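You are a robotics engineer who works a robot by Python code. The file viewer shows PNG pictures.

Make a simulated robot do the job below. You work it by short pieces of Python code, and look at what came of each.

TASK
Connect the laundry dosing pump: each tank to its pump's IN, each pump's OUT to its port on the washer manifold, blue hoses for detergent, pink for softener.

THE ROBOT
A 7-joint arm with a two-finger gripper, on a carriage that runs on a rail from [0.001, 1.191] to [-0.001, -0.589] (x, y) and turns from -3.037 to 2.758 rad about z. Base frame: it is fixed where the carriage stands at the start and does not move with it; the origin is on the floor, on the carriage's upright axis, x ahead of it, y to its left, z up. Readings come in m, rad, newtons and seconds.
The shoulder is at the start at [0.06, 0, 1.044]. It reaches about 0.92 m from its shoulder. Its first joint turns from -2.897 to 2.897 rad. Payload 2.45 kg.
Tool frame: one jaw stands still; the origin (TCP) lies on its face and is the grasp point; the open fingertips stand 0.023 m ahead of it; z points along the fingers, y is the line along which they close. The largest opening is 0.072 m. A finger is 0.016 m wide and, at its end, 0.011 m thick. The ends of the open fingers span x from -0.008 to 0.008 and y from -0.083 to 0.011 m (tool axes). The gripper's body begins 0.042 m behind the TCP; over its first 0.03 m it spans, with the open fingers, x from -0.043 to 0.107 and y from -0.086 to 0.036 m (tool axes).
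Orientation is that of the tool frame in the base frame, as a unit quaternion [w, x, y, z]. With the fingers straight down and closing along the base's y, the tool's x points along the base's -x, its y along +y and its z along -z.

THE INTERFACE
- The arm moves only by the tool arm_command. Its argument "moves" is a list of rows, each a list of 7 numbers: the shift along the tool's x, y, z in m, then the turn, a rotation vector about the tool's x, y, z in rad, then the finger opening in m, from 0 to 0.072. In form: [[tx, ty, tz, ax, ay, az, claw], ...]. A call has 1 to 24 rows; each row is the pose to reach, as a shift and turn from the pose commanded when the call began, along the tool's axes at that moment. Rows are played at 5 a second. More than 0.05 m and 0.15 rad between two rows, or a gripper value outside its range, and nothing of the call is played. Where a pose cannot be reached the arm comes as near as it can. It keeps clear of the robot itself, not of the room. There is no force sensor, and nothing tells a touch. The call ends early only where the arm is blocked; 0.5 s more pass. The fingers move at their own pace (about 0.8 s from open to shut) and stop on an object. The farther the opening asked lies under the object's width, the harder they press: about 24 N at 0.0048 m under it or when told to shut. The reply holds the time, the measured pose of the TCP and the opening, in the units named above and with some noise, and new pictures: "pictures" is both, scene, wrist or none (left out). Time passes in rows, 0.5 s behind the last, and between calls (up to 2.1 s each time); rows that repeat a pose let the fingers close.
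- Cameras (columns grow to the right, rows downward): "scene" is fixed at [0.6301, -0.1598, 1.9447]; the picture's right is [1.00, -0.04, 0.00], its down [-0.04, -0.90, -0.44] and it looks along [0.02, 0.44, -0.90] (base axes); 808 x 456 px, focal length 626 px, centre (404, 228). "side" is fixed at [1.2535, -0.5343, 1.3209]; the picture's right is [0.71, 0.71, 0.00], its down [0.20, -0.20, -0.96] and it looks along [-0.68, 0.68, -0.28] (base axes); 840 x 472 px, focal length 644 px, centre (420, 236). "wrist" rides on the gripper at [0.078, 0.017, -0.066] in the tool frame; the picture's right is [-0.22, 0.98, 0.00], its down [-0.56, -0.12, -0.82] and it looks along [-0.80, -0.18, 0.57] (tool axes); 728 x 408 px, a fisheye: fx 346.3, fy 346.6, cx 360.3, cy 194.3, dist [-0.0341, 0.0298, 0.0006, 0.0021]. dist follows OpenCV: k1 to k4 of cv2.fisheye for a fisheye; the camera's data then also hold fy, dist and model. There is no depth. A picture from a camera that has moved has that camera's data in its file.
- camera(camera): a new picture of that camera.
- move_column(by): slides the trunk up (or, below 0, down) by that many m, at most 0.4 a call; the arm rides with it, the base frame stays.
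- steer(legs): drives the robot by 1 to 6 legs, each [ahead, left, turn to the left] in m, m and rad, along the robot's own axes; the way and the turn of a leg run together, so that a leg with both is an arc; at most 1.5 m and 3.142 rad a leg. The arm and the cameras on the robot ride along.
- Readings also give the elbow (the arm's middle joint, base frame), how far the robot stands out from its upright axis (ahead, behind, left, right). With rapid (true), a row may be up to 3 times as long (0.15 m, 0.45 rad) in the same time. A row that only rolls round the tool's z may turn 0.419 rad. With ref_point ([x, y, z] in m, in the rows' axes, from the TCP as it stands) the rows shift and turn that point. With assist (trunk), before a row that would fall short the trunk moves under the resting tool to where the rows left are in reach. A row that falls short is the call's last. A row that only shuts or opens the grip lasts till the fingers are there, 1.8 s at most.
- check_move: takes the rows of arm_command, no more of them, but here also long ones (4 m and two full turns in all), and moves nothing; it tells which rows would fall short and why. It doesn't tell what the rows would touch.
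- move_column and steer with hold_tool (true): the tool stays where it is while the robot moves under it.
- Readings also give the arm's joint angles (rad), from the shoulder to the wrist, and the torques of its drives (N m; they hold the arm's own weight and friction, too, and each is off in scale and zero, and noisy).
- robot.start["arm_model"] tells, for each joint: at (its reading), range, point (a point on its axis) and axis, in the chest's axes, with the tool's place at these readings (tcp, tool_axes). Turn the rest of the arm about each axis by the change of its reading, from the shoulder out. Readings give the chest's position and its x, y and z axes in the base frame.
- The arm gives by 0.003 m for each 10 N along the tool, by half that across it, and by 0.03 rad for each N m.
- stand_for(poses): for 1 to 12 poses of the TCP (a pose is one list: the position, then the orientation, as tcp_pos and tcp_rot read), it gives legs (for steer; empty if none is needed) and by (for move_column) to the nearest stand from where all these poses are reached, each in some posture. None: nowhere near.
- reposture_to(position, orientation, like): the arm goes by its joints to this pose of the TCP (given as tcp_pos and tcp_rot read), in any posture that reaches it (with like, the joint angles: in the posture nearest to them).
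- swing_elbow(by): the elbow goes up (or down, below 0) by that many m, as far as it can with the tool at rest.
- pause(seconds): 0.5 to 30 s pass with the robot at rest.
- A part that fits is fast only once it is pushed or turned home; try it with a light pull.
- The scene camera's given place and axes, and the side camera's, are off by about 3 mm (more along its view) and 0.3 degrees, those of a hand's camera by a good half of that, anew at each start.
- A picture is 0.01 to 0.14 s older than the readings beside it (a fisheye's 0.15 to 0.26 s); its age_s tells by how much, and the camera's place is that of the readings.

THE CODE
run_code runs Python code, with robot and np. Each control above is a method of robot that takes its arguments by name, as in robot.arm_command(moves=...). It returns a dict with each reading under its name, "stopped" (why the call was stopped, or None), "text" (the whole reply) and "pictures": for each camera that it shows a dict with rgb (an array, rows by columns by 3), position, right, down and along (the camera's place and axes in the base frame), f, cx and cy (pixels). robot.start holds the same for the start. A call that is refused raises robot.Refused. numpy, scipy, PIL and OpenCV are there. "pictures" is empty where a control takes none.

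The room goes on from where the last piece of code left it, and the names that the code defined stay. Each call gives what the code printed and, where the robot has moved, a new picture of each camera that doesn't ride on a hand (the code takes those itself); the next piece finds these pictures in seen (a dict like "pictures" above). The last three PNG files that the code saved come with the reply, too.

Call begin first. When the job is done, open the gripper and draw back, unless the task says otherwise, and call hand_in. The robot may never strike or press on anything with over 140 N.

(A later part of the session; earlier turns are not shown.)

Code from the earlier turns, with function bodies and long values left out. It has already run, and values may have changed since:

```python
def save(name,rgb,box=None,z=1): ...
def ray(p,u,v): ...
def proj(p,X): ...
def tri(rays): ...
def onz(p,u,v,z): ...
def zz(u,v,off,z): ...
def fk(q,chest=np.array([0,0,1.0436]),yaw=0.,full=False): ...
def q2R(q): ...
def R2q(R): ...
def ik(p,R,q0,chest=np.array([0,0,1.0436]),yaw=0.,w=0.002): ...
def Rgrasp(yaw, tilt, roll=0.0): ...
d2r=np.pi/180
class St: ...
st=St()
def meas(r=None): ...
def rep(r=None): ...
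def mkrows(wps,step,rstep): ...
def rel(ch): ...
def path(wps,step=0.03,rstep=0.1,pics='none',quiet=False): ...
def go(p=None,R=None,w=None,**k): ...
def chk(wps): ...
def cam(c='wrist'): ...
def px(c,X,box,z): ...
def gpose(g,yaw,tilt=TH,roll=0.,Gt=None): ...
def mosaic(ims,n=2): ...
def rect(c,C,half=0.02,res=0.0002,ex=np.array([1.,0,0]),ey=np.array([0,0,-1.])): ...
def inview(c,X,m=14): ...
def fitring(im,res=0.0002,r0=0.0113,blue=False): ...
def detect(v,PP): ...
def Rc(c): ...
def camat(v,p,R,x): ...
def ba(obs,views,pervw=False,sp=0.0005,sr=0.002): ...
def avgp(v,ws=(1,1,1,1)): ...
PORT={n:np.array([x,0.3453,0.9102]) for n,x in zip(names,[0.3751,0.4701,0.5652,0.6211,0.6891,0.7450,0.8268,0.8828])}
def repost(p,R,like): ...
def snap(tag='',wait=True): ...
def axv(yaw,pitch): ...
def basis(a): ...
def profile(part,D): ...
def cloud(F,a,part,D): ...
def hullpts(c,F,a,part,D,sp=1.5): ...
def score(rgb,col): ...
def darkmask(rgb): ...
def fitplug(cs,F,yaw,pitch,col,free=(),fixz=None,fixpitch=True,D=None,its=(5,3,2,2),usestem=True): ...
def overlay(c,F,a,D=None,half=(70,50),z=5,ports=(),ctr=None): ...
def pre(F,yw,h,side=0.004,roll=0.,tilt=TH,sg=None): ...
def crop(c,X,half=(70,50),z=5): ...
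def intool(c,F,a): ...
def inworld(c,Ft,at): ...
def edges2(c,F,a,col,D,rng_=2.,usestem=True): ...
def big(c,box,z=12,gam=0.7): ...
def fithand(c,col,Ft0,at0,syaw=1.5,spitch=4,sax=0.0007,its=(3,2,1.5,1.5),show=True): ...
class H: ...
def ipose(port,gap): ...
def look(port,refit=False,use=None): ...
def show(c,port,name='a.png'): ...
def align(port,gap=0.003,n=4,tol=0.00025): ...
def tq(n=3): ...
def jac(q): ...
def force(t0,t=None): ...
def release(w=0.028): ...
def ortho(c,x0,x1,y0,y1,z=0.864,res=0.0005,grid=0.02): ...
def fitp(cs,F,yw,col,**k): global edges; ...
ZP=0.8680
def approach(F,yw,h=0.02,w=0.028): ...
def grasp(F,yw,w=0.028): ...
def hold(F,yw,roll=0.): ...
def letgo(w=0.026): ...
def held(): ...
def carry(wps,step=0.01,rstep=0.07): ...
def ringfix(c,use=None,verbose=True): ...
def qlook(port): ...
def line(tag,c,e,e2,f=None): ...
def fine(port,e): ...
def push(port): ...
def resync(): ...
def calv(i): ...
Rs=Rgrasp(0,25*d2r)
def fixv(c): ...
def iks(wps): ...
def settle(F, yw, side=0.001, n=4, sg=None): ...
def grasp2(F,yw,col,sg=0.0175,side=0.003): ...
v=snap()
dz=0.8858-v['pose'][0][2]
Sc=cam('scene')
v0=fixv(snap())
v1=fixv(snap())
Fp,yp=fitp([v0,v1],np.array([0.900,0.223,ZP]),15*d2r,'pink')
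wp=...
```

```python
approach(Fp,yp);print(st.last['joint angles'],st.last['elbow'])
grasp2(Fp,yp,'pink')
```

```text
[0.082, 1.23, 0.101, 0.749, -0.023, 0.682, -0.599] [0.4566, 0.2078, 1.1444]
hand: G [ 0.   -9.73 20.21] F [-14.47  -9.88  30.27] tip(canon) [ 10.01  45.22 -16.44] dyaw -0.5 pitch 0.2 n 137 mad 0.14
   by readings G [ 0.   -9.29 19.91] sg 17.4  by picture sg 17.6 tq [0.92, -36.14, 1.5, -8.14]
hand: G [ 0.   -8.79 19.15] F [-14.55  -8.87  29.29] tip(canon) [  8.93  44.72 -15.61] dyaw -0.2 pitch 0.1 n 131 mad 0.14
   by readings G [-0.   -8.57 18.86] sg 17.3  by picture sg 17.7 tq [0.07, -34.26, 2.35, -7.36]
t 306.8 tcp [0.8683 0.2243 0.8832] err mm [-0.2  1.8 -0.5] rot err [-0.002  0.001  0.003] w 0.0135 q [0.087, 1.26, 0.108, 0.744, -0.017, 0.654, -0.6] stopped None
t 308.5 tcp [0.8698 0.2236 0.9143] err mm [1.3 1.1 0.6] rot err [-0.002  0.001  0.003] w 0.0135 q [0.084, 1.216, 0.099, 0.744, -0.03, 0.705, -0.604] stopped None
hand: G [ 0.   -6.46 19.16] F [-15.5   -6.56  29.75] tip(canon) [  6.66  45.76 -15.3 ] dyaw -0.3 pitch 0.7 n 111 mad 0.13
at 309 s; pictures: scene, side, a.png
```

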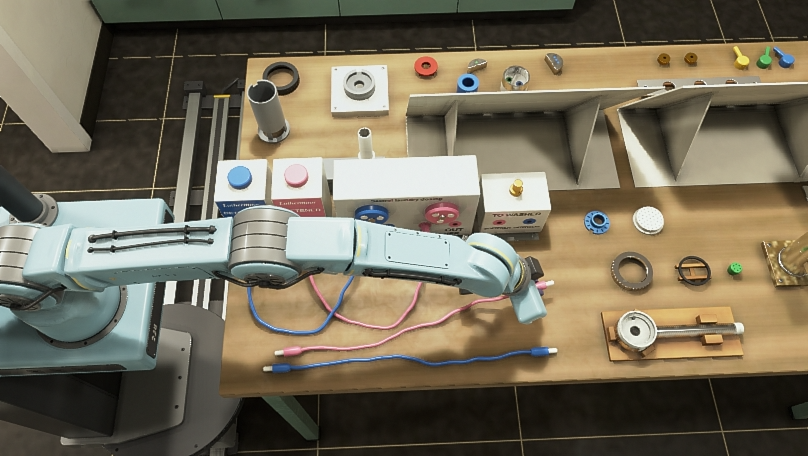

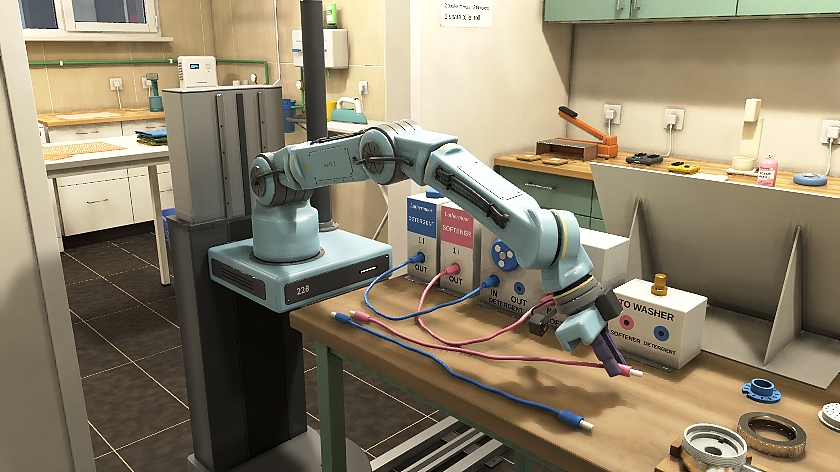

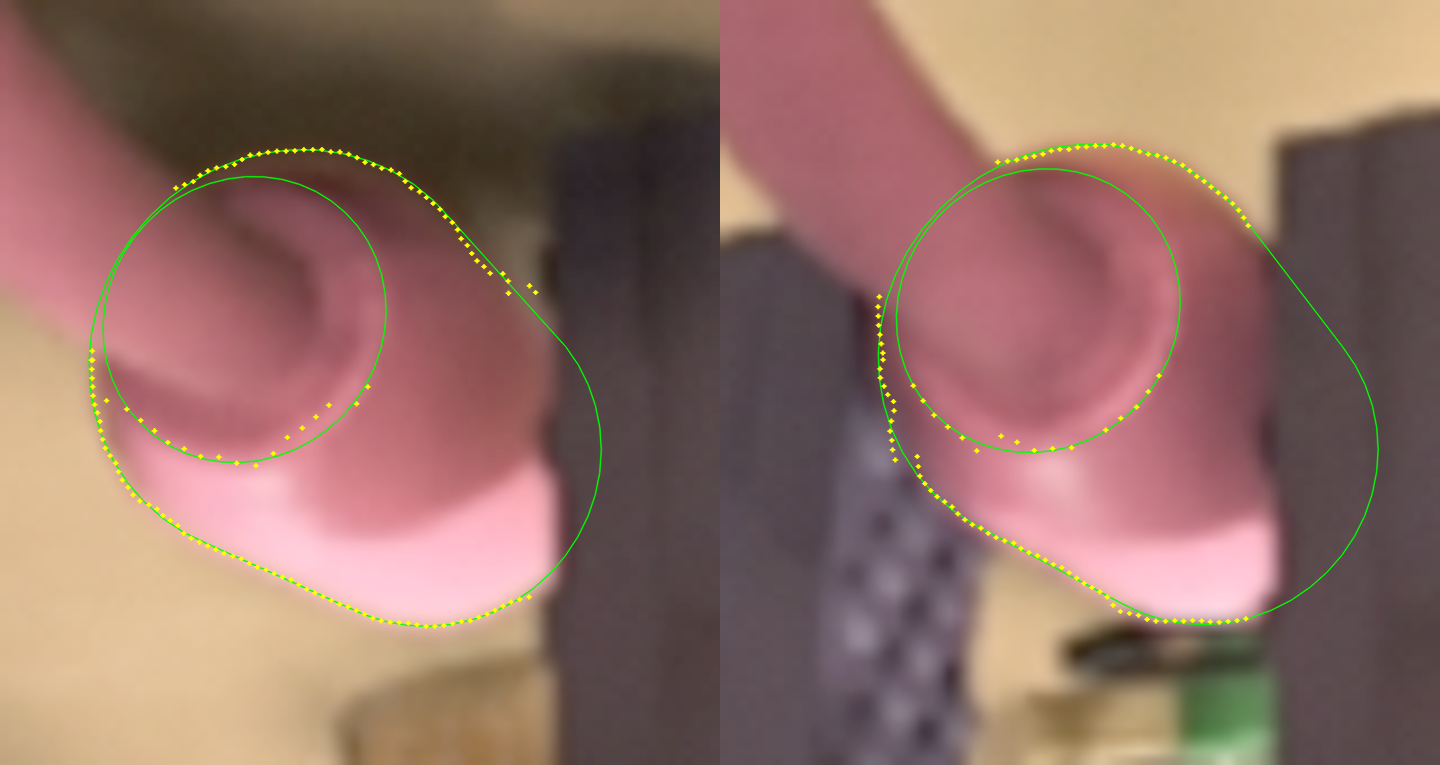

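```python
H.roll=-22*d2r
wp=[hold([0.875,0.26,0.915],45*d2r,-10*d2r),hold([0.84,0.285,0.915],75*d2r,-20*d2r),hold([0.827,0.298,0.912],90*d2r,H.roll)]
carry(wp)
c,e=look('mS');H.Ft,H.at=c['fit'];save('b.png',c['rgb'],None,2)
go(*ipose('mS',0.012),step=0.008,quiet=True);held();c,e=look('mS')
go(*ipose('mS',0.004),step=0.003,quiet=True);held();c,e=look('mS');show(c,'mS')
```

```text
at [0.8478 0.2447 0.9294] w 0.0135 q [0.199, 1.175, 0.372, 0.846, -0.124, 0.735, -1.21]
  at [0.822  0.2579 0.9277] w 0.0135 q [0.335, 1.203, 0.644, 0.925, -0.222, 0.817, -1.819]
  at [0.816  0.2692 0.9247] w 0.0135 q [0.333, 1.274, 0.724, 0.801, -0.3, 1.04, -2.131]
rings {'DO': 72, 'SI': 54, 'SO': 72, 'mS': 2, 'mD': 50} fix [0.13 0.9  0.43 0.18 0.09 0.89] mad 0.12
hand: G [ 0.   -6.51 19.34] F [-15.74  -6.48  30.04] tip(canon) [  6.45  46.12 -15.36] dyaw 0.1 pitch 0.8 n 104 mad 0.14
tip-port mm [  1.36 -29.66   2.93] refit [  1.19 -29.3    2.8 ] axis [0.003 1.    0.016] lag [1.1 1.6 0.8] tq [0.95, -34.32, 8.0, -5.98, 0.5, -0.23, -0.01]
rings {'DO': 53, 'SI': 54, 'SO': 72, 'mS': 10, 'mD': 69} fix [-0.11  0.62  0.7   0.17  0.31  1.09] mad 0.12
hand: G [ 0.   -6.57 19.37] F [-15.84  -6.49  30.08] tip(canon) [  6.43  46.22 -15.29] dyaw 0.2 pitch 0.9 n 95 mad 0.12
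tip-port mm [  0.99 -11.95   0.57] refit [  0.94 -11.85   0.63] axis [-0.005  1.    -0.001] lag [1.2 0.  0.6] tq [0.91, -34.43, 8.24, -6.01, 0.52, -0.17, 0.0]
rings {'DO': 34, 'SI': 54, 'SO': 72, 'mS': 11, 'mD': 72} fix [0.13 0.26 0.37 0.16 0.51 0.98] mad 0.12
hand: G [ 0.   -6.61 19.41] F [-16.07  -6.49  30.23] tip(canon) [  6.4   46.49 -15.25] dyaw 0.3 pitch 1.0 n 94 mad 0.21
tip-port mm [ 1.48 -3.96  0.38] refit [ 1.39 -3.59  0.45] axis [-0.005  1.    -0.   ] lag [ 1.7 -0.   0.4] tq [0.96, -34.02, 8.22, -6.21, 0.44, -0.25, -0.03]
at 318 s; pictures: scene, side, b.png, a.png
```

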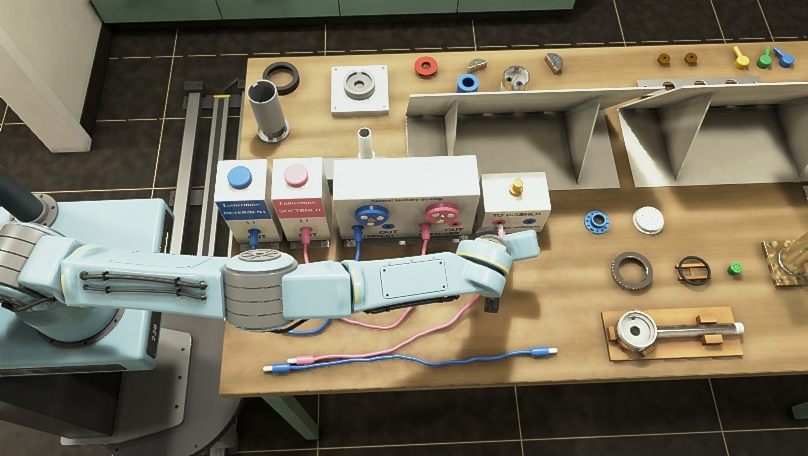

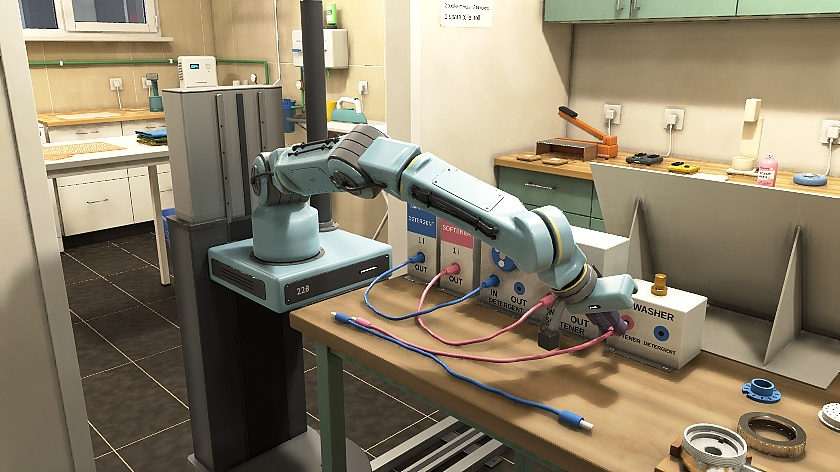

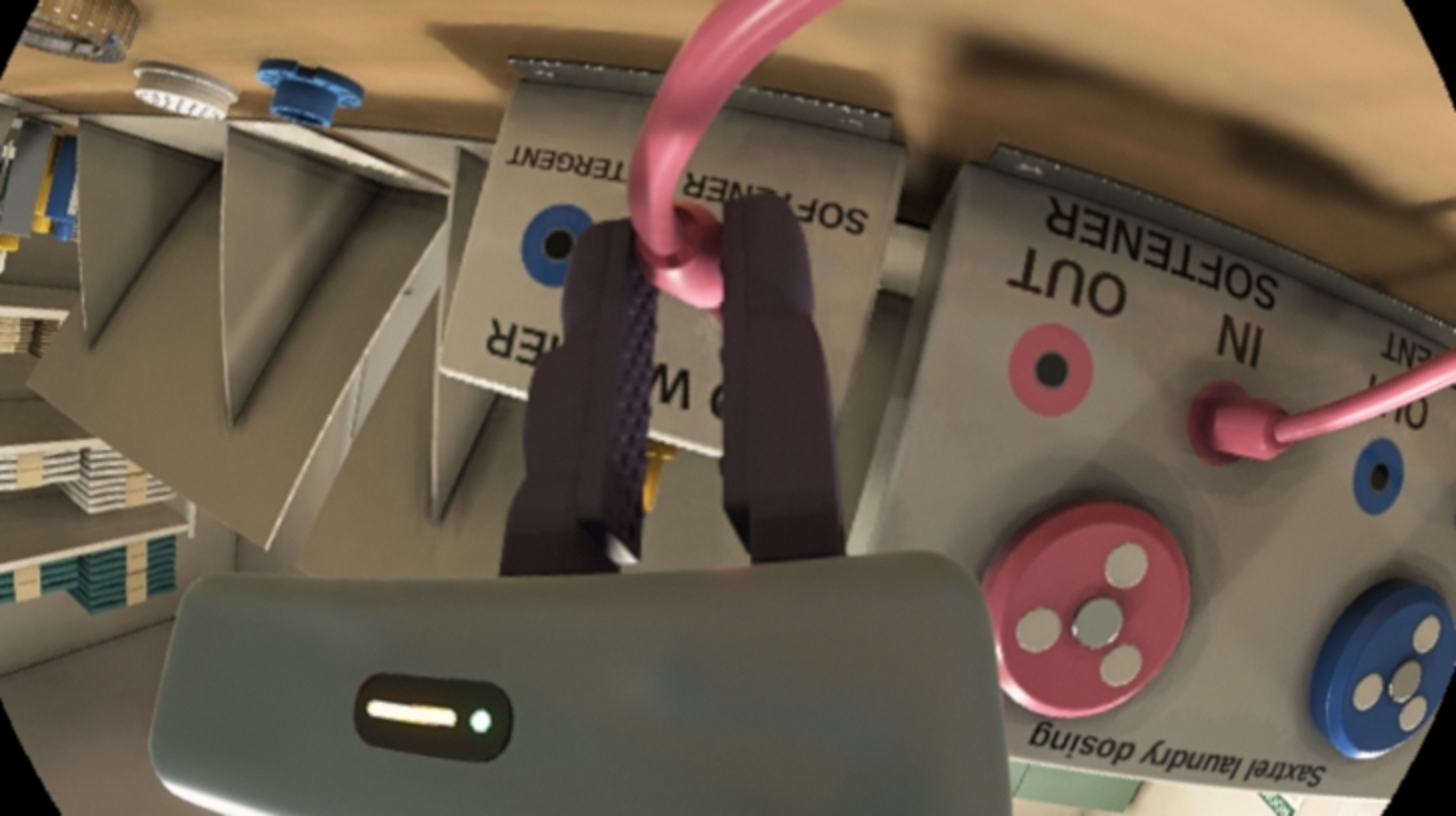

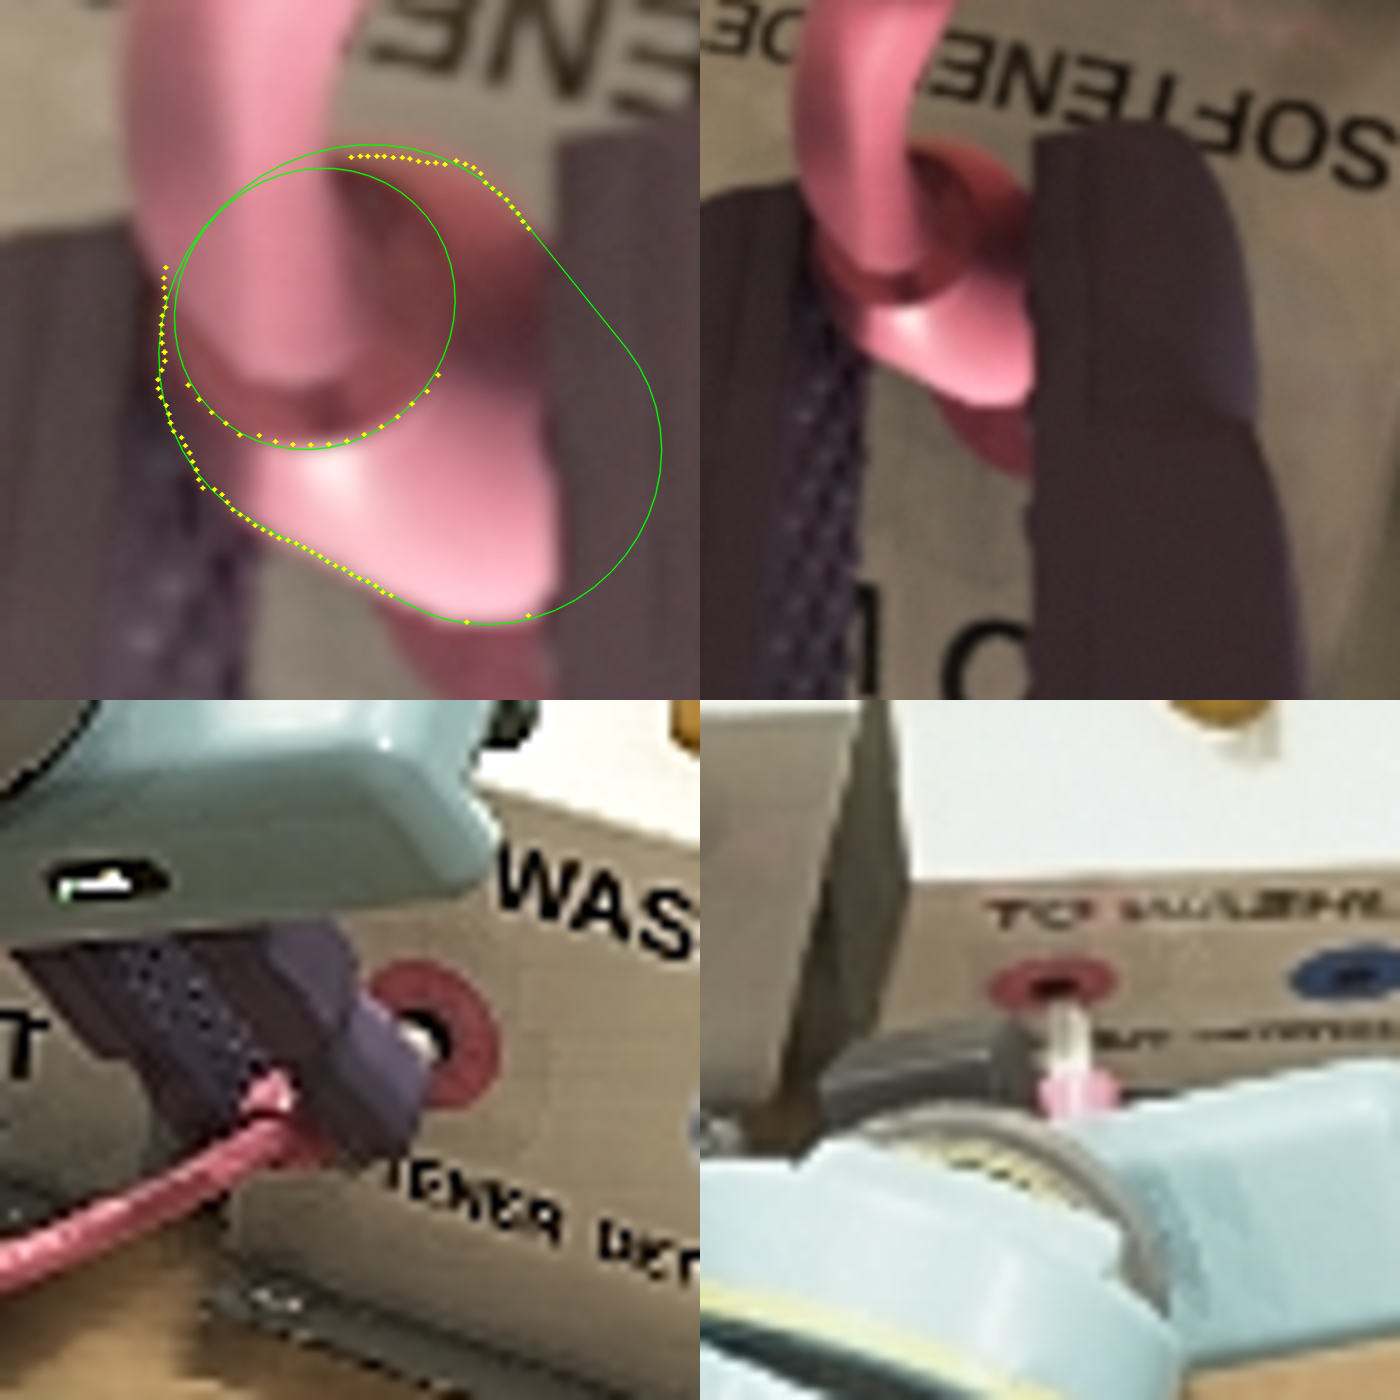

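```python
c,e=fine('mS',e)
c,ok=push('mS');print(ok);show(c,'mS')
```

```text
gap 2.0 tip [ 0.41 -1.59  1.15] refit [ 0.42 -1.19  1.22] ax [-0.009  0.001] w 0.0135 
gap 1.5 tip [ 0.4  -1.68  0.03] refit [ 0.55 -1.39  0.09] ax [-0.005  0.002] w 0.0135 
d 5 tip [ 0.11  4.96 -0.45] refit [ 0.54  5.37 -0.11] ax [0.002 0.013] w 0.0135 F [-1.5  0.9 -3. ]
d 10 tip [ 0.2   8.76 -0.4 ] refit [ 0.59  9.06 -0.06] ax [0.002 0.011] w 0.0135 F [-0.6  2.4 -1.1]
d 14 tip [ 0.23 11.37 -0.39] refit [ 0.77 11.71 -0.06] ax [0.01 0.01] w 0.0135 F [-1.8  4.8 -0.7]
d 18 tip [ 0.29 12.96 -0.41] refit [ 0.76 13.15 -0.1 ] ax [0.01  0.005] w 0.0135 F [-1.1  9.5  0.5]
d 20 tip [ 0.32 15.82 -0.4 ] refit [ 0.79 16.06 -0.12] ax [0.006 0.005] w 0.0135 F [-0.6  8.9  0. ]
d 22 tip [ 0.4  17.71 -0.52] refit [ 0.95 17.79 -0.06] ax [0.002 0.015] w 0.0135 F [ 0.5  7.7 -1.4]
d 24 tip [ 0.52 18.56 -0.72] refit [ 0.99 18.58 -0.08] ax [0.001 0.02 ] w 0.0135 F [ 1.2  9.1 -1.2]
d 26 tip [ 0.47 18.87 -0.73] refit [ 0.94 18.9  -0.17] ax [0.    0.012] w 0.0135 F [-0.1 11.1  1.2]
d 18.9 tip [ 0.38 18.92 -0.58] refit [ 0.84 18.87 -0.1 ] ax [-0.006  0.015] w 0.0135 F [-0.7  2.6  1.2]
d 16.4 tip [ 0.28 18.88 -0.5 ] refit [ 0.8  18.81 -0.04] ax [-0.004  0.017] w 0.0135 F [-2.8 -2.  -0.9]
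d 18.9 tip [ 0.3  18.87 -0.48] refit [ 0.82 18.8  -0.05] ax [-0.003  0.015] w 0.0135 F [-2.4 -0.4 -0.4]
True
at 336 s; pictures: scene, side, a.png
```

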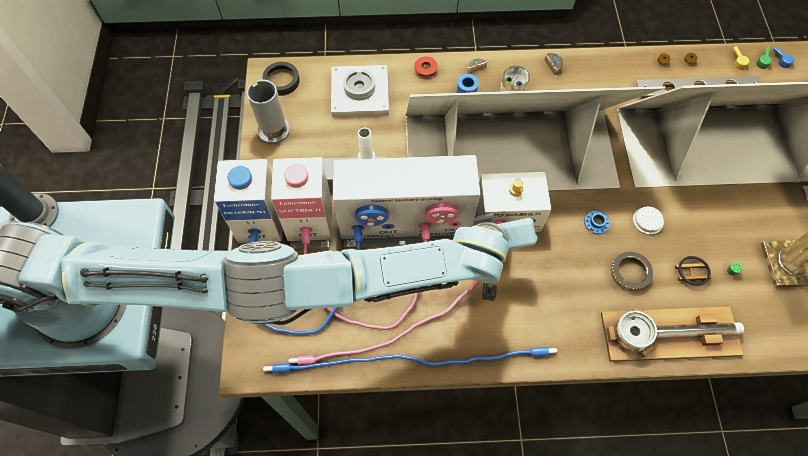

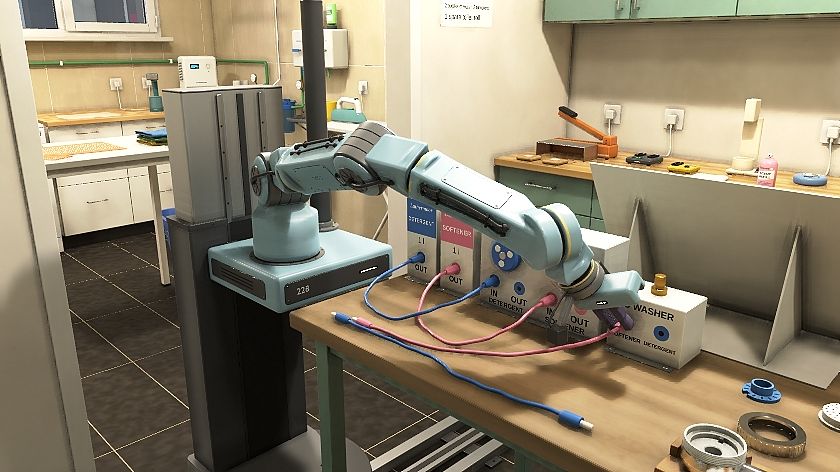

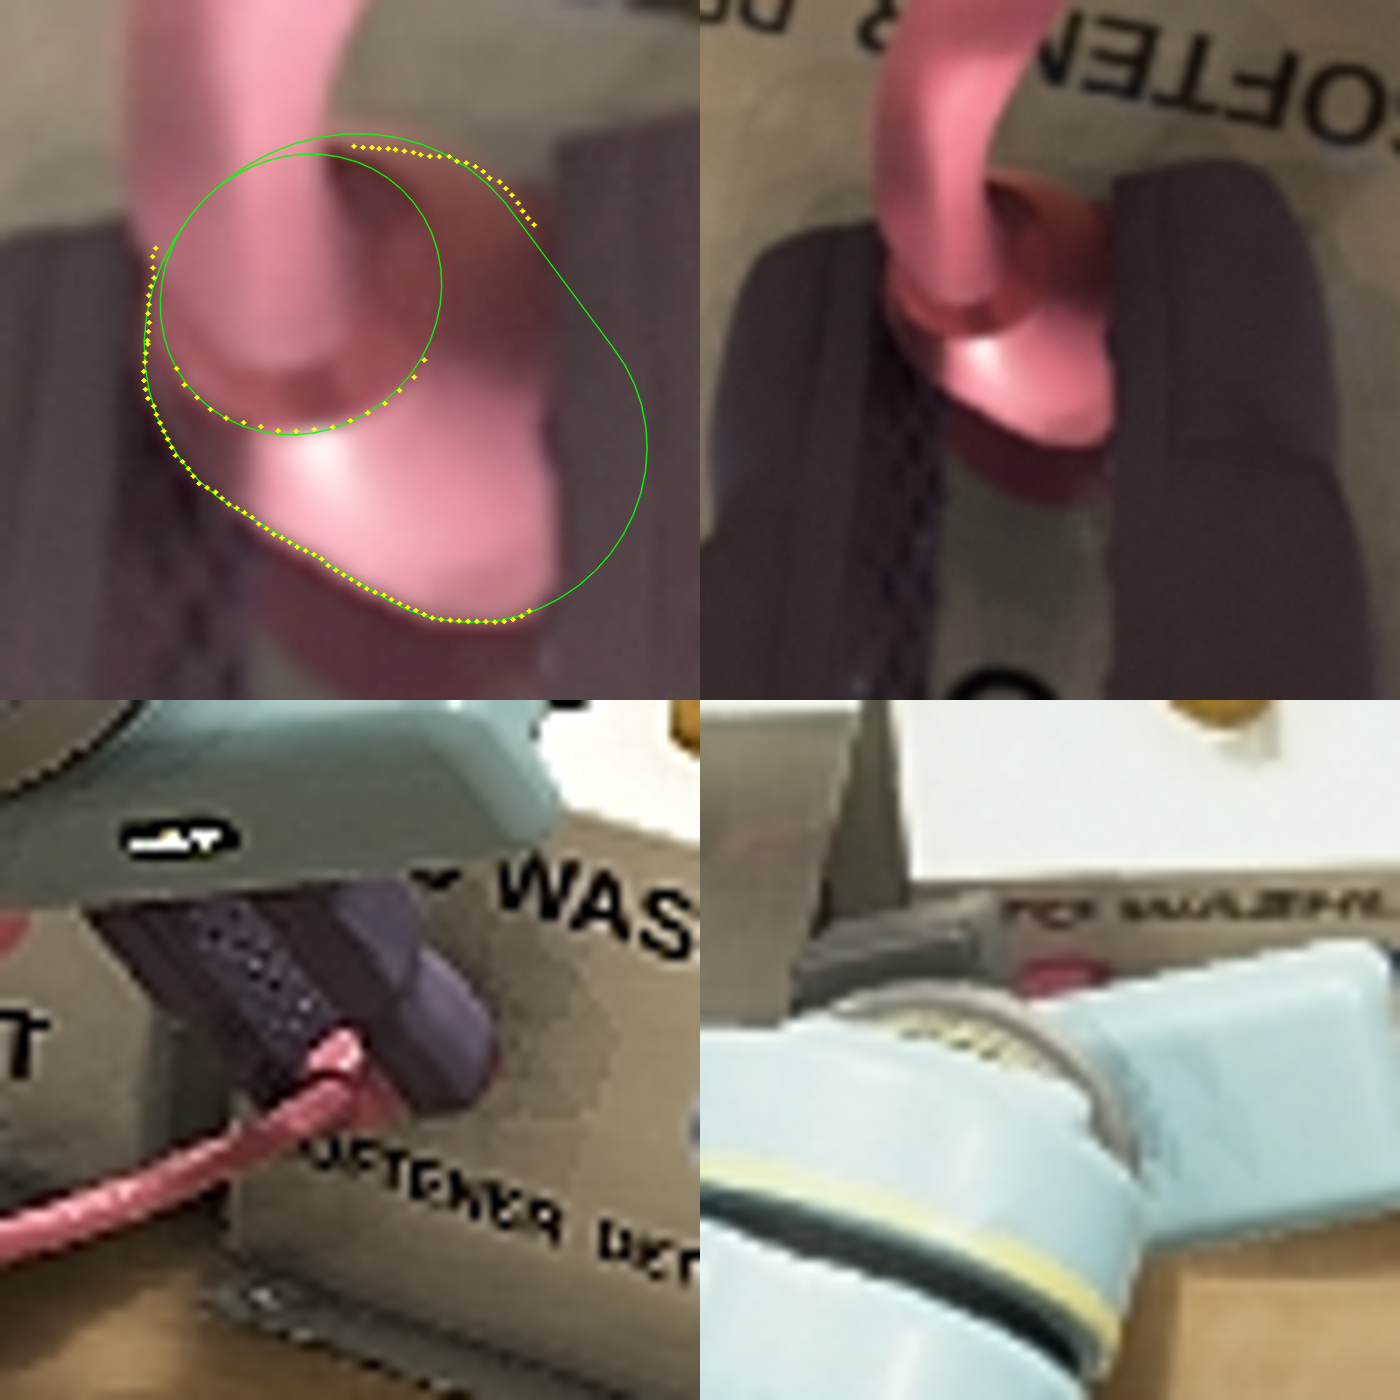

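```python
t0=tq(2)
for d in [0.0138,0.0188]:
    go(*ipose('mS',-d),step=0.0015,quiet=True);held();c,e,e2=qlook('mS');line('d %.1f'%(d*1e3),c,e,e2,force(t0))
release()
c=snap()
go(*gpose([0.80,0.2,1.0],45*d2r,27*d2r),0.06)
Sc=cam('scene');save('a.png',ortho(Sc,0.32,1.04,0.04,0.36,0.864,0.0005))
save('b.png',np.hstack([crop(cam('side'),PORT['mS']-[0.03,0.02,0],(70,50),5),crop(c,PORT['mS'])]))
```

```text
d 13.8 tip [ 0.22 18.83 -0.42] refit [ 0.8  18.72  0.02] ax [-0.005  0.021] w 0.0135 F [-1.9 -6.7 -2.3]
d 18.8 tip [ 0.27 18.83 -0.42] refit [ 0.85 18.79  0.01] ax [-0.002  0.018] w 0.0135 F [-0.7 -0.4 -0.4]
t 343.9 tcp [0.799  0.2614 0.9761] err mm [ 3.  -1.5  1.4] rot err [-0.001 -0.003  0.   ] w 0.0284 q [0.38, 1.15, 0.728, 0.927, -0.291, 1.03, -2.087] stopped None
t 346.6 tcp [0.7887 0.1971 1.0159] err mm [ 0.3 -1.9 -1.7] rot err [-0.001 -0.003 -0.003] w 0.0594 q [0.288, 0.991, 0.367, 0.922, -0.229, 1.121, -1.244] stopped None
at 347 s; pictures: scene, side, a.png, b.png
```

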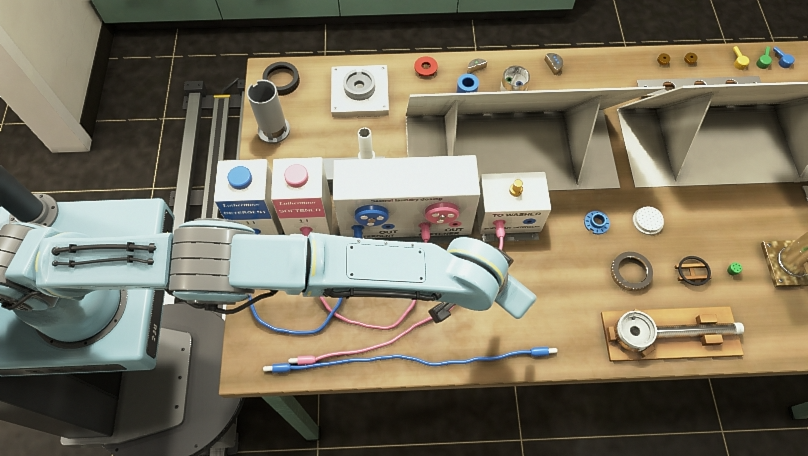

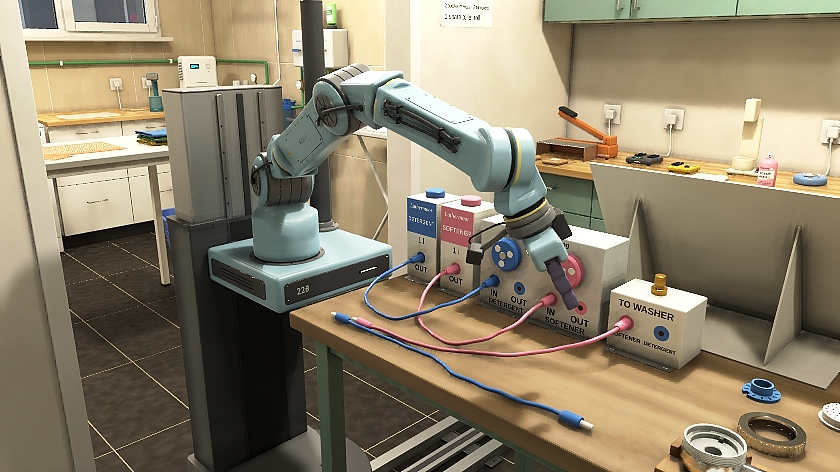

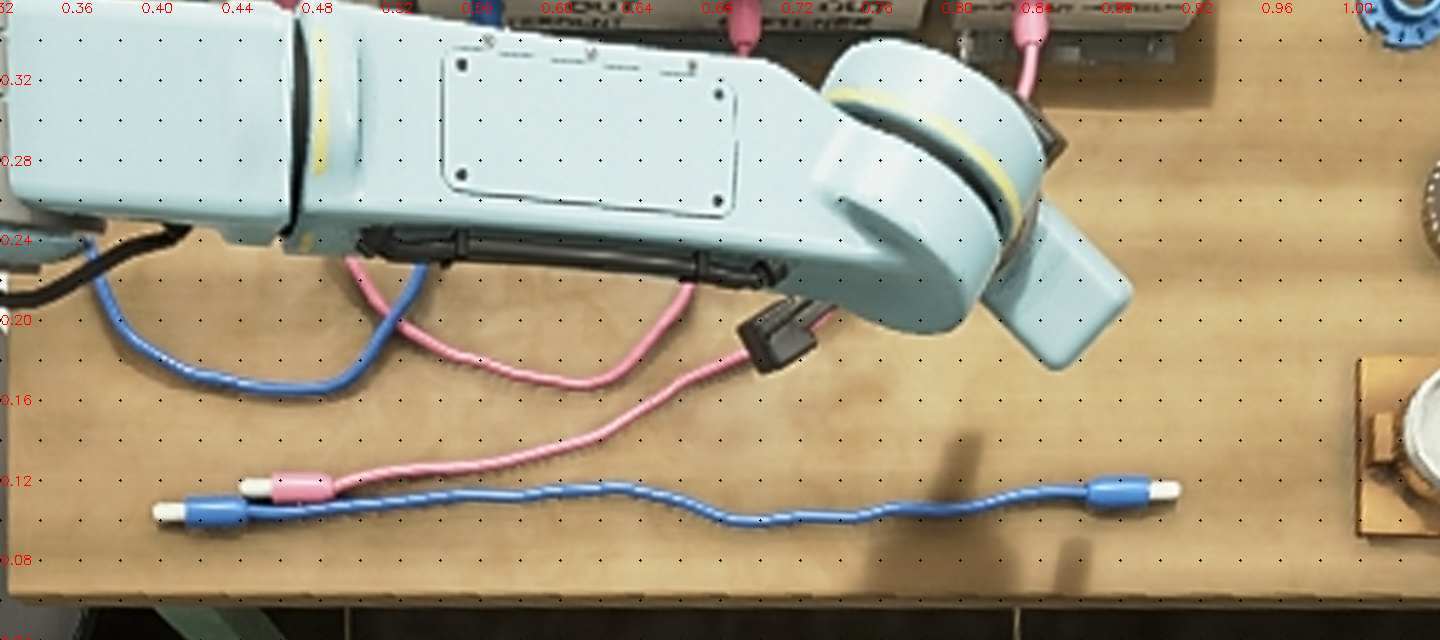

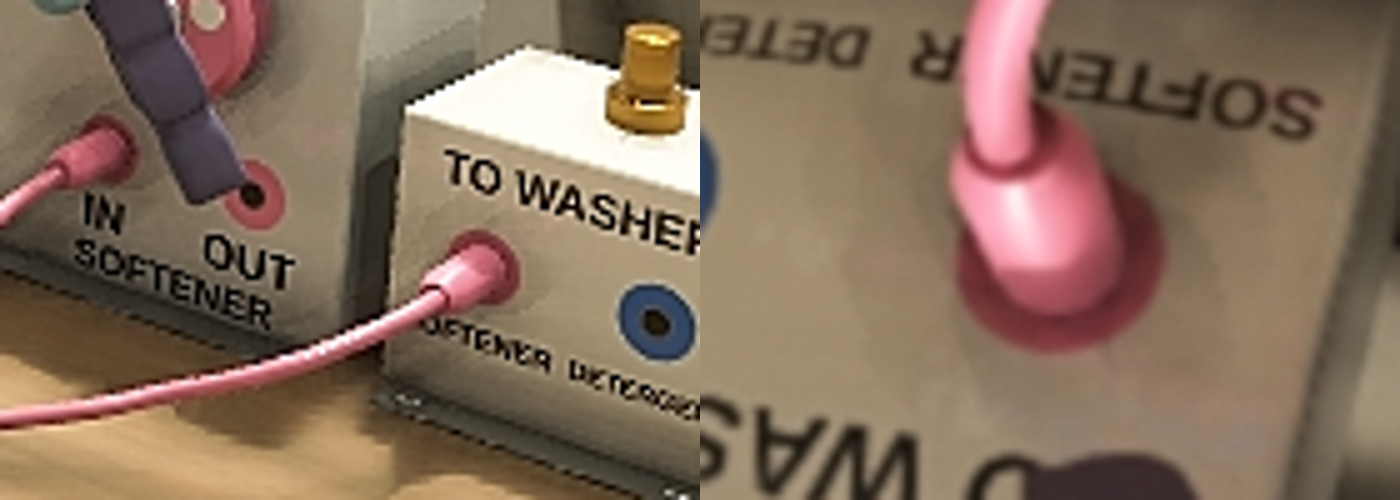

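```python
go(*gpose([0.85,0.10,0.92],22*d2r,28*d2r),0.06)
v0=fixv(snap())
go(*gpose([0.856,0.118,0.905],-3*d2r,28*d2r))
v1=fixv(snap())
Fb,yb=fitp([v0,v1],np.array([0.893,0.112,ZP]),1*d2r,'blue')
save('a.png',mosaic([overlay(v0,Fb,axv(yb,0)),overlay(v1,Fb,axv(yb,0))]))
wp=[(*pre(Fb,yb,0.05),None),(*pre(Fb,yb,0),None),hold(Fb+[0,0,0.03],yb),hold([0.895,0.19,0.915],30*d2r,-12*d2r),hold([0.89,0.255,0.917],60*d2r,-28*d2r),hold([0.883,0.298,0.914],90*d2r,-42*d2r),hold([0.883,0.355,0.91],90*d2r,-42*d2r)]
chk(wp);iks(wp)
```

```text
t 348.0 tcp [0.8407 0.1032 0.9383] err mm [ 2.1 -0.3  0.9] rot err [ 0.001 -0.001  0.002] w 0.0594 q [0.288, 1.248, 0.229, 0.574, -0.206, 1.087, -0.974] stopped None
no rings
t 349.9 tcp [0.8488 0.1269 0.923 ] err mm [1.6 0.9 0.6] rot err [ 0.001 -0.002 -0.001] w 0.0594 q [0.15, 1.192, 0.007, 0.731, -0.166, 0.85, -0.346] stopped None
no rings
F [0.8915 0.1124 0.868 ] yaw 1.0 pitch 0.0 {} n [50, 53] mad 0.04
F [0.8916 0.1124 0.868 ] yaw 1.1 pitch 0.0 {} n [48, 53] mad 0.11
every row is in reach
[ 0.19  1.19  0.09  0.75 -0.13  0.71 -0.42] 0.0 0.0
[ 0.19  1.25  0.1   0.76 -0.11  0.62 -0.4 ] 0.0 0.0
[ 0.2   1.21  0.1   0.76 -0.12  0.66 -0.42] 0.0 0.0
[ 0.21  1.18  0.3   0.8  -0.23  0.66 -0.9 ] 0.0 0.0
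[ 0.29  1.22  0.6   0.89 -0.34  0.54 -1.44] 0.0 0.0
[ 0.36  1.4   0.96  0.72 -0.39  0.76 -2.25] 0.0 0.0
[ 0.28  1.39  0.93  0.75 -0.38  0.67 -2.15] 0.0 0.0
at 350 s; pictures: scene, side, a.png
```

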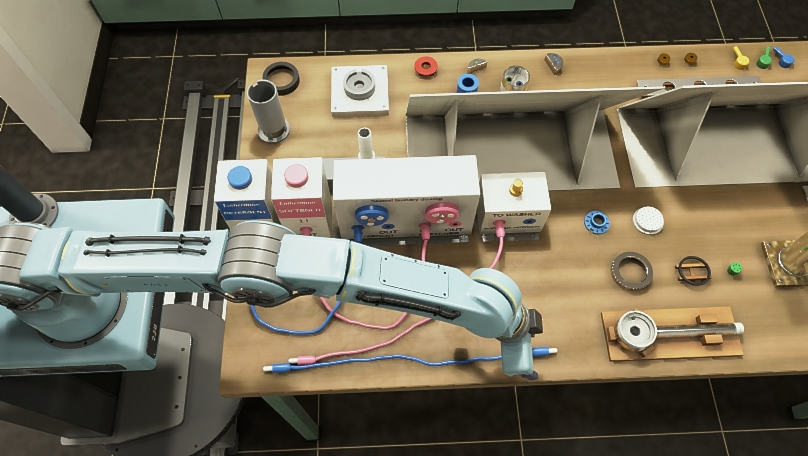

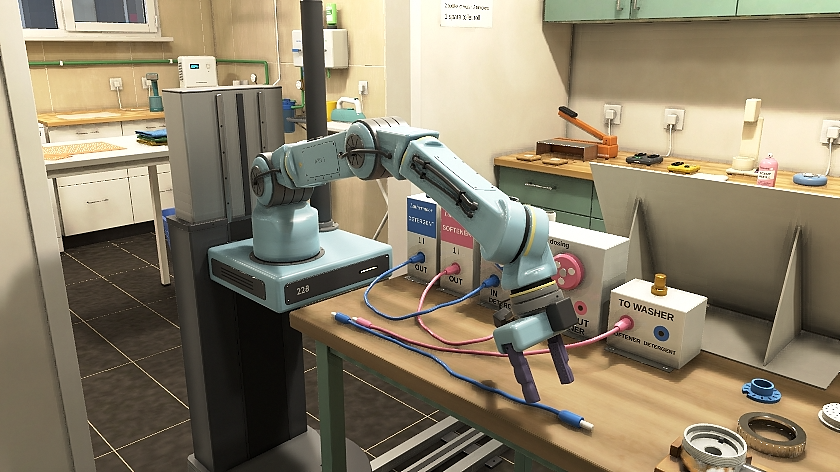

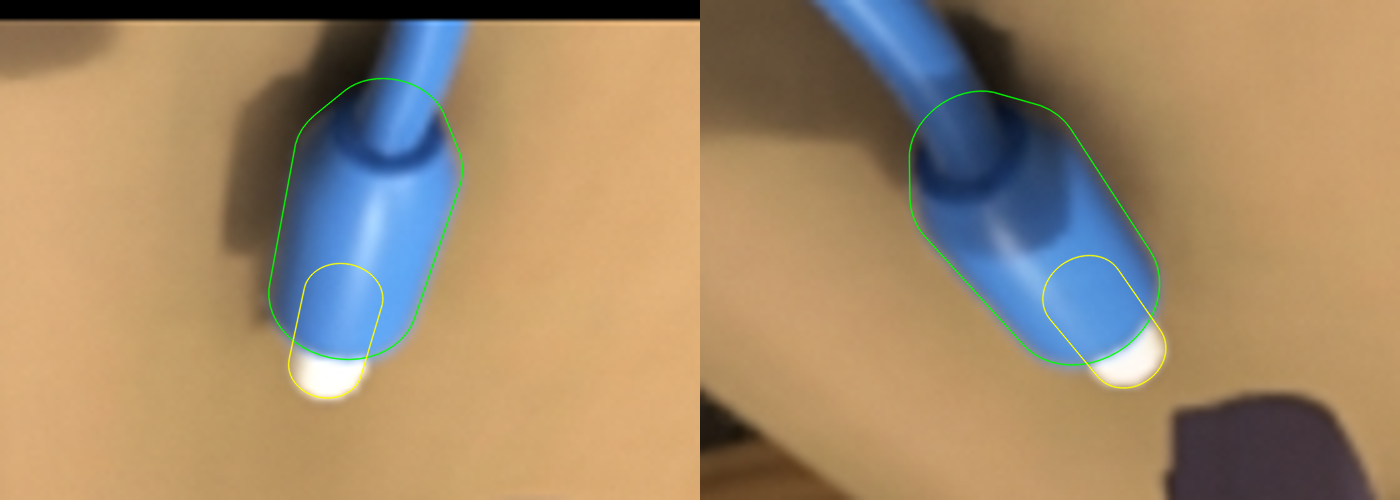

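```python
approach(Fb,yb);print(st.last['joint angles'],st.last['elbow'])
grasp2(Fb,yb,'blue',sg=0.0165)
```

```text
[0.187, 1.227, 0.087, 0.75, -0.115, 0.653, -0.4] [0.4488, 0.1644, 1.1451]
no rings
hand: G [ 0.   -8.46 20.83] F [-12.58  -8.17  29.67] tip(canon) [  7.87  43.32 -17.11] dyaw 1.1 pitch -0.1 n 134 mad 0.14
   by readings G [ 0.   -8.84 21.17] sg 14.7  by picture sg 15.4 tq [0.27, -35.43, 1.22, -8.34]
no rings
hand: G [ 0.   -8.65 19.77] F [-13.25  -8.57  29.17] tip(canon) [  8.49  43.58 -16.39] dyaw 0.3 pitch -0.3 n 126 mad 0.13
   by readings G [ 0.   -8.71 19.43] sg 16.0  by picture sg 16.2 tq [0.43, -35.71, 1.56, -7.99]
t 356.8 tcp [0.8647 0.1212 0.883 ] err mm [ 1.3  1.  -0.3] rot err [-0.003 -0.001 -0.001] w 0.0137 q [0.195, 1.26, 0.094, 0.74, -0.11, 0.627, -0.403] stopped None
t 358.6 tcp [0.8632 0.1214 0.9121] err mm [-0.2  1.2 -1.2] rot err [-0.003 -0.001 -0.001] w 0.0137 q [0.194, 1.218, 0.089, 0.747, -0.119, 0.67, -0.412] stopped None
hand: G [ 0.   -6.59 20.33] F [-15.14  -6.55  30.86] tip(canon) [  6.51  46.1  -16.54] dyaw 0.1 pitch 0.2 n 111 mad 0.21
at 359 s; pictures: scene, side, a.png
```

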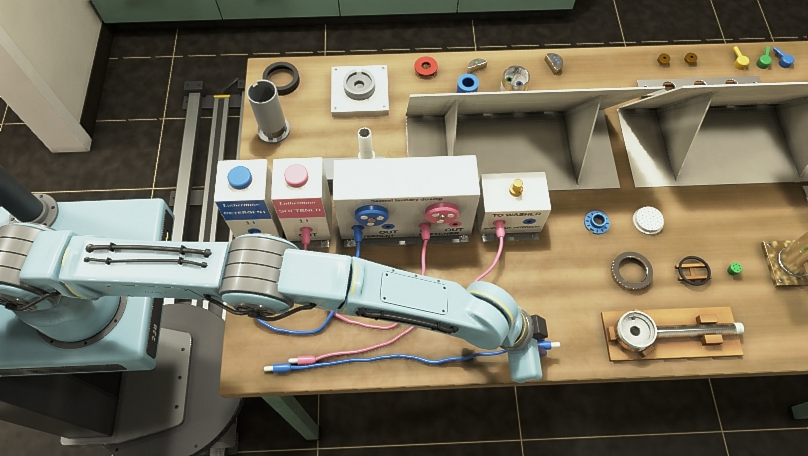

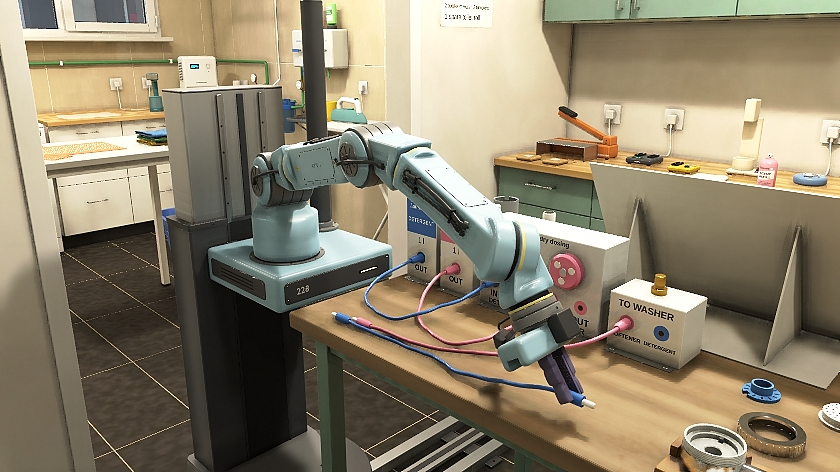

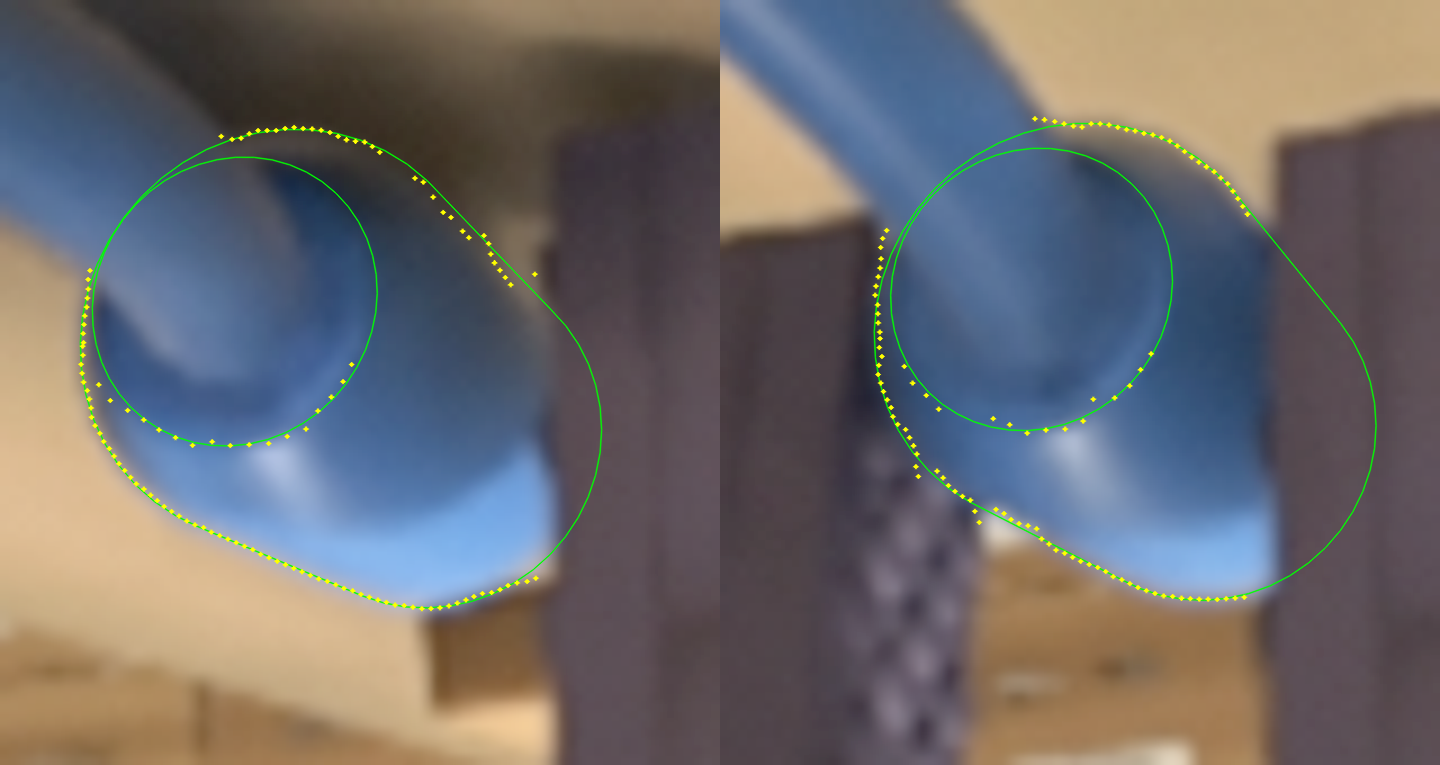

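```python
H.roll=-37*d2r
wp=[hold([0.898,0.19,0.922],30*d2r,-12*d2r),hold([0.893,0.255,0.925],60*d2r,-27*d2r),hold([0.883,0.298,0.92],90*d2r,H.roll)]
chk(wp+[hold([0.883,0.357,0.91],90*d2r,H.roll)]);carry(wp)
c,e=look('mD');save('b.png',c['rgb'],None,2);show(c,'mD')
```

```text
every row is in reach
  at [0.8695 0.1831 0.9379] w 0.0131 q [0.204, 1.19, 0.286, 0.764, -0.225, 0.696, -0.918]
  at [0.8677 0.2357 0.9341] w 0.0135 q [0.283, 1.218, 0.576, 0.846, -0.302, 0.59, -1.471]
  at [0.8685 0.2686 0.9274] w 0.0135 q [0.304, 1.398, 0.892, 0.597, -0.393, 0.922, -2.243]
rings {'SO': 55, 'mS': 60} fix [-0.01  0.98  1.11  0.24  0.16 -0.15] mad 0.13
hand: G [ 0.   -6.62 20.3 ] F [-14.78  -6.78  30.68] tip(canon) [  6.92  45.7  -16.68] dyaw -0.5 pitch -0.1 n 111 mad 0.13
tip-port mm [  0.24 -29.64   9.35] refit [  0.65 -30.04   9.48] axis [-0.001  1.     0.002] lag [-0.   1.7 -0.5] tq [0.82, -36.08, 8.18, -4.31, 0.54, -0.31, 0.03]
at 366 s; pictures: scene, side, b.png, a.png
```

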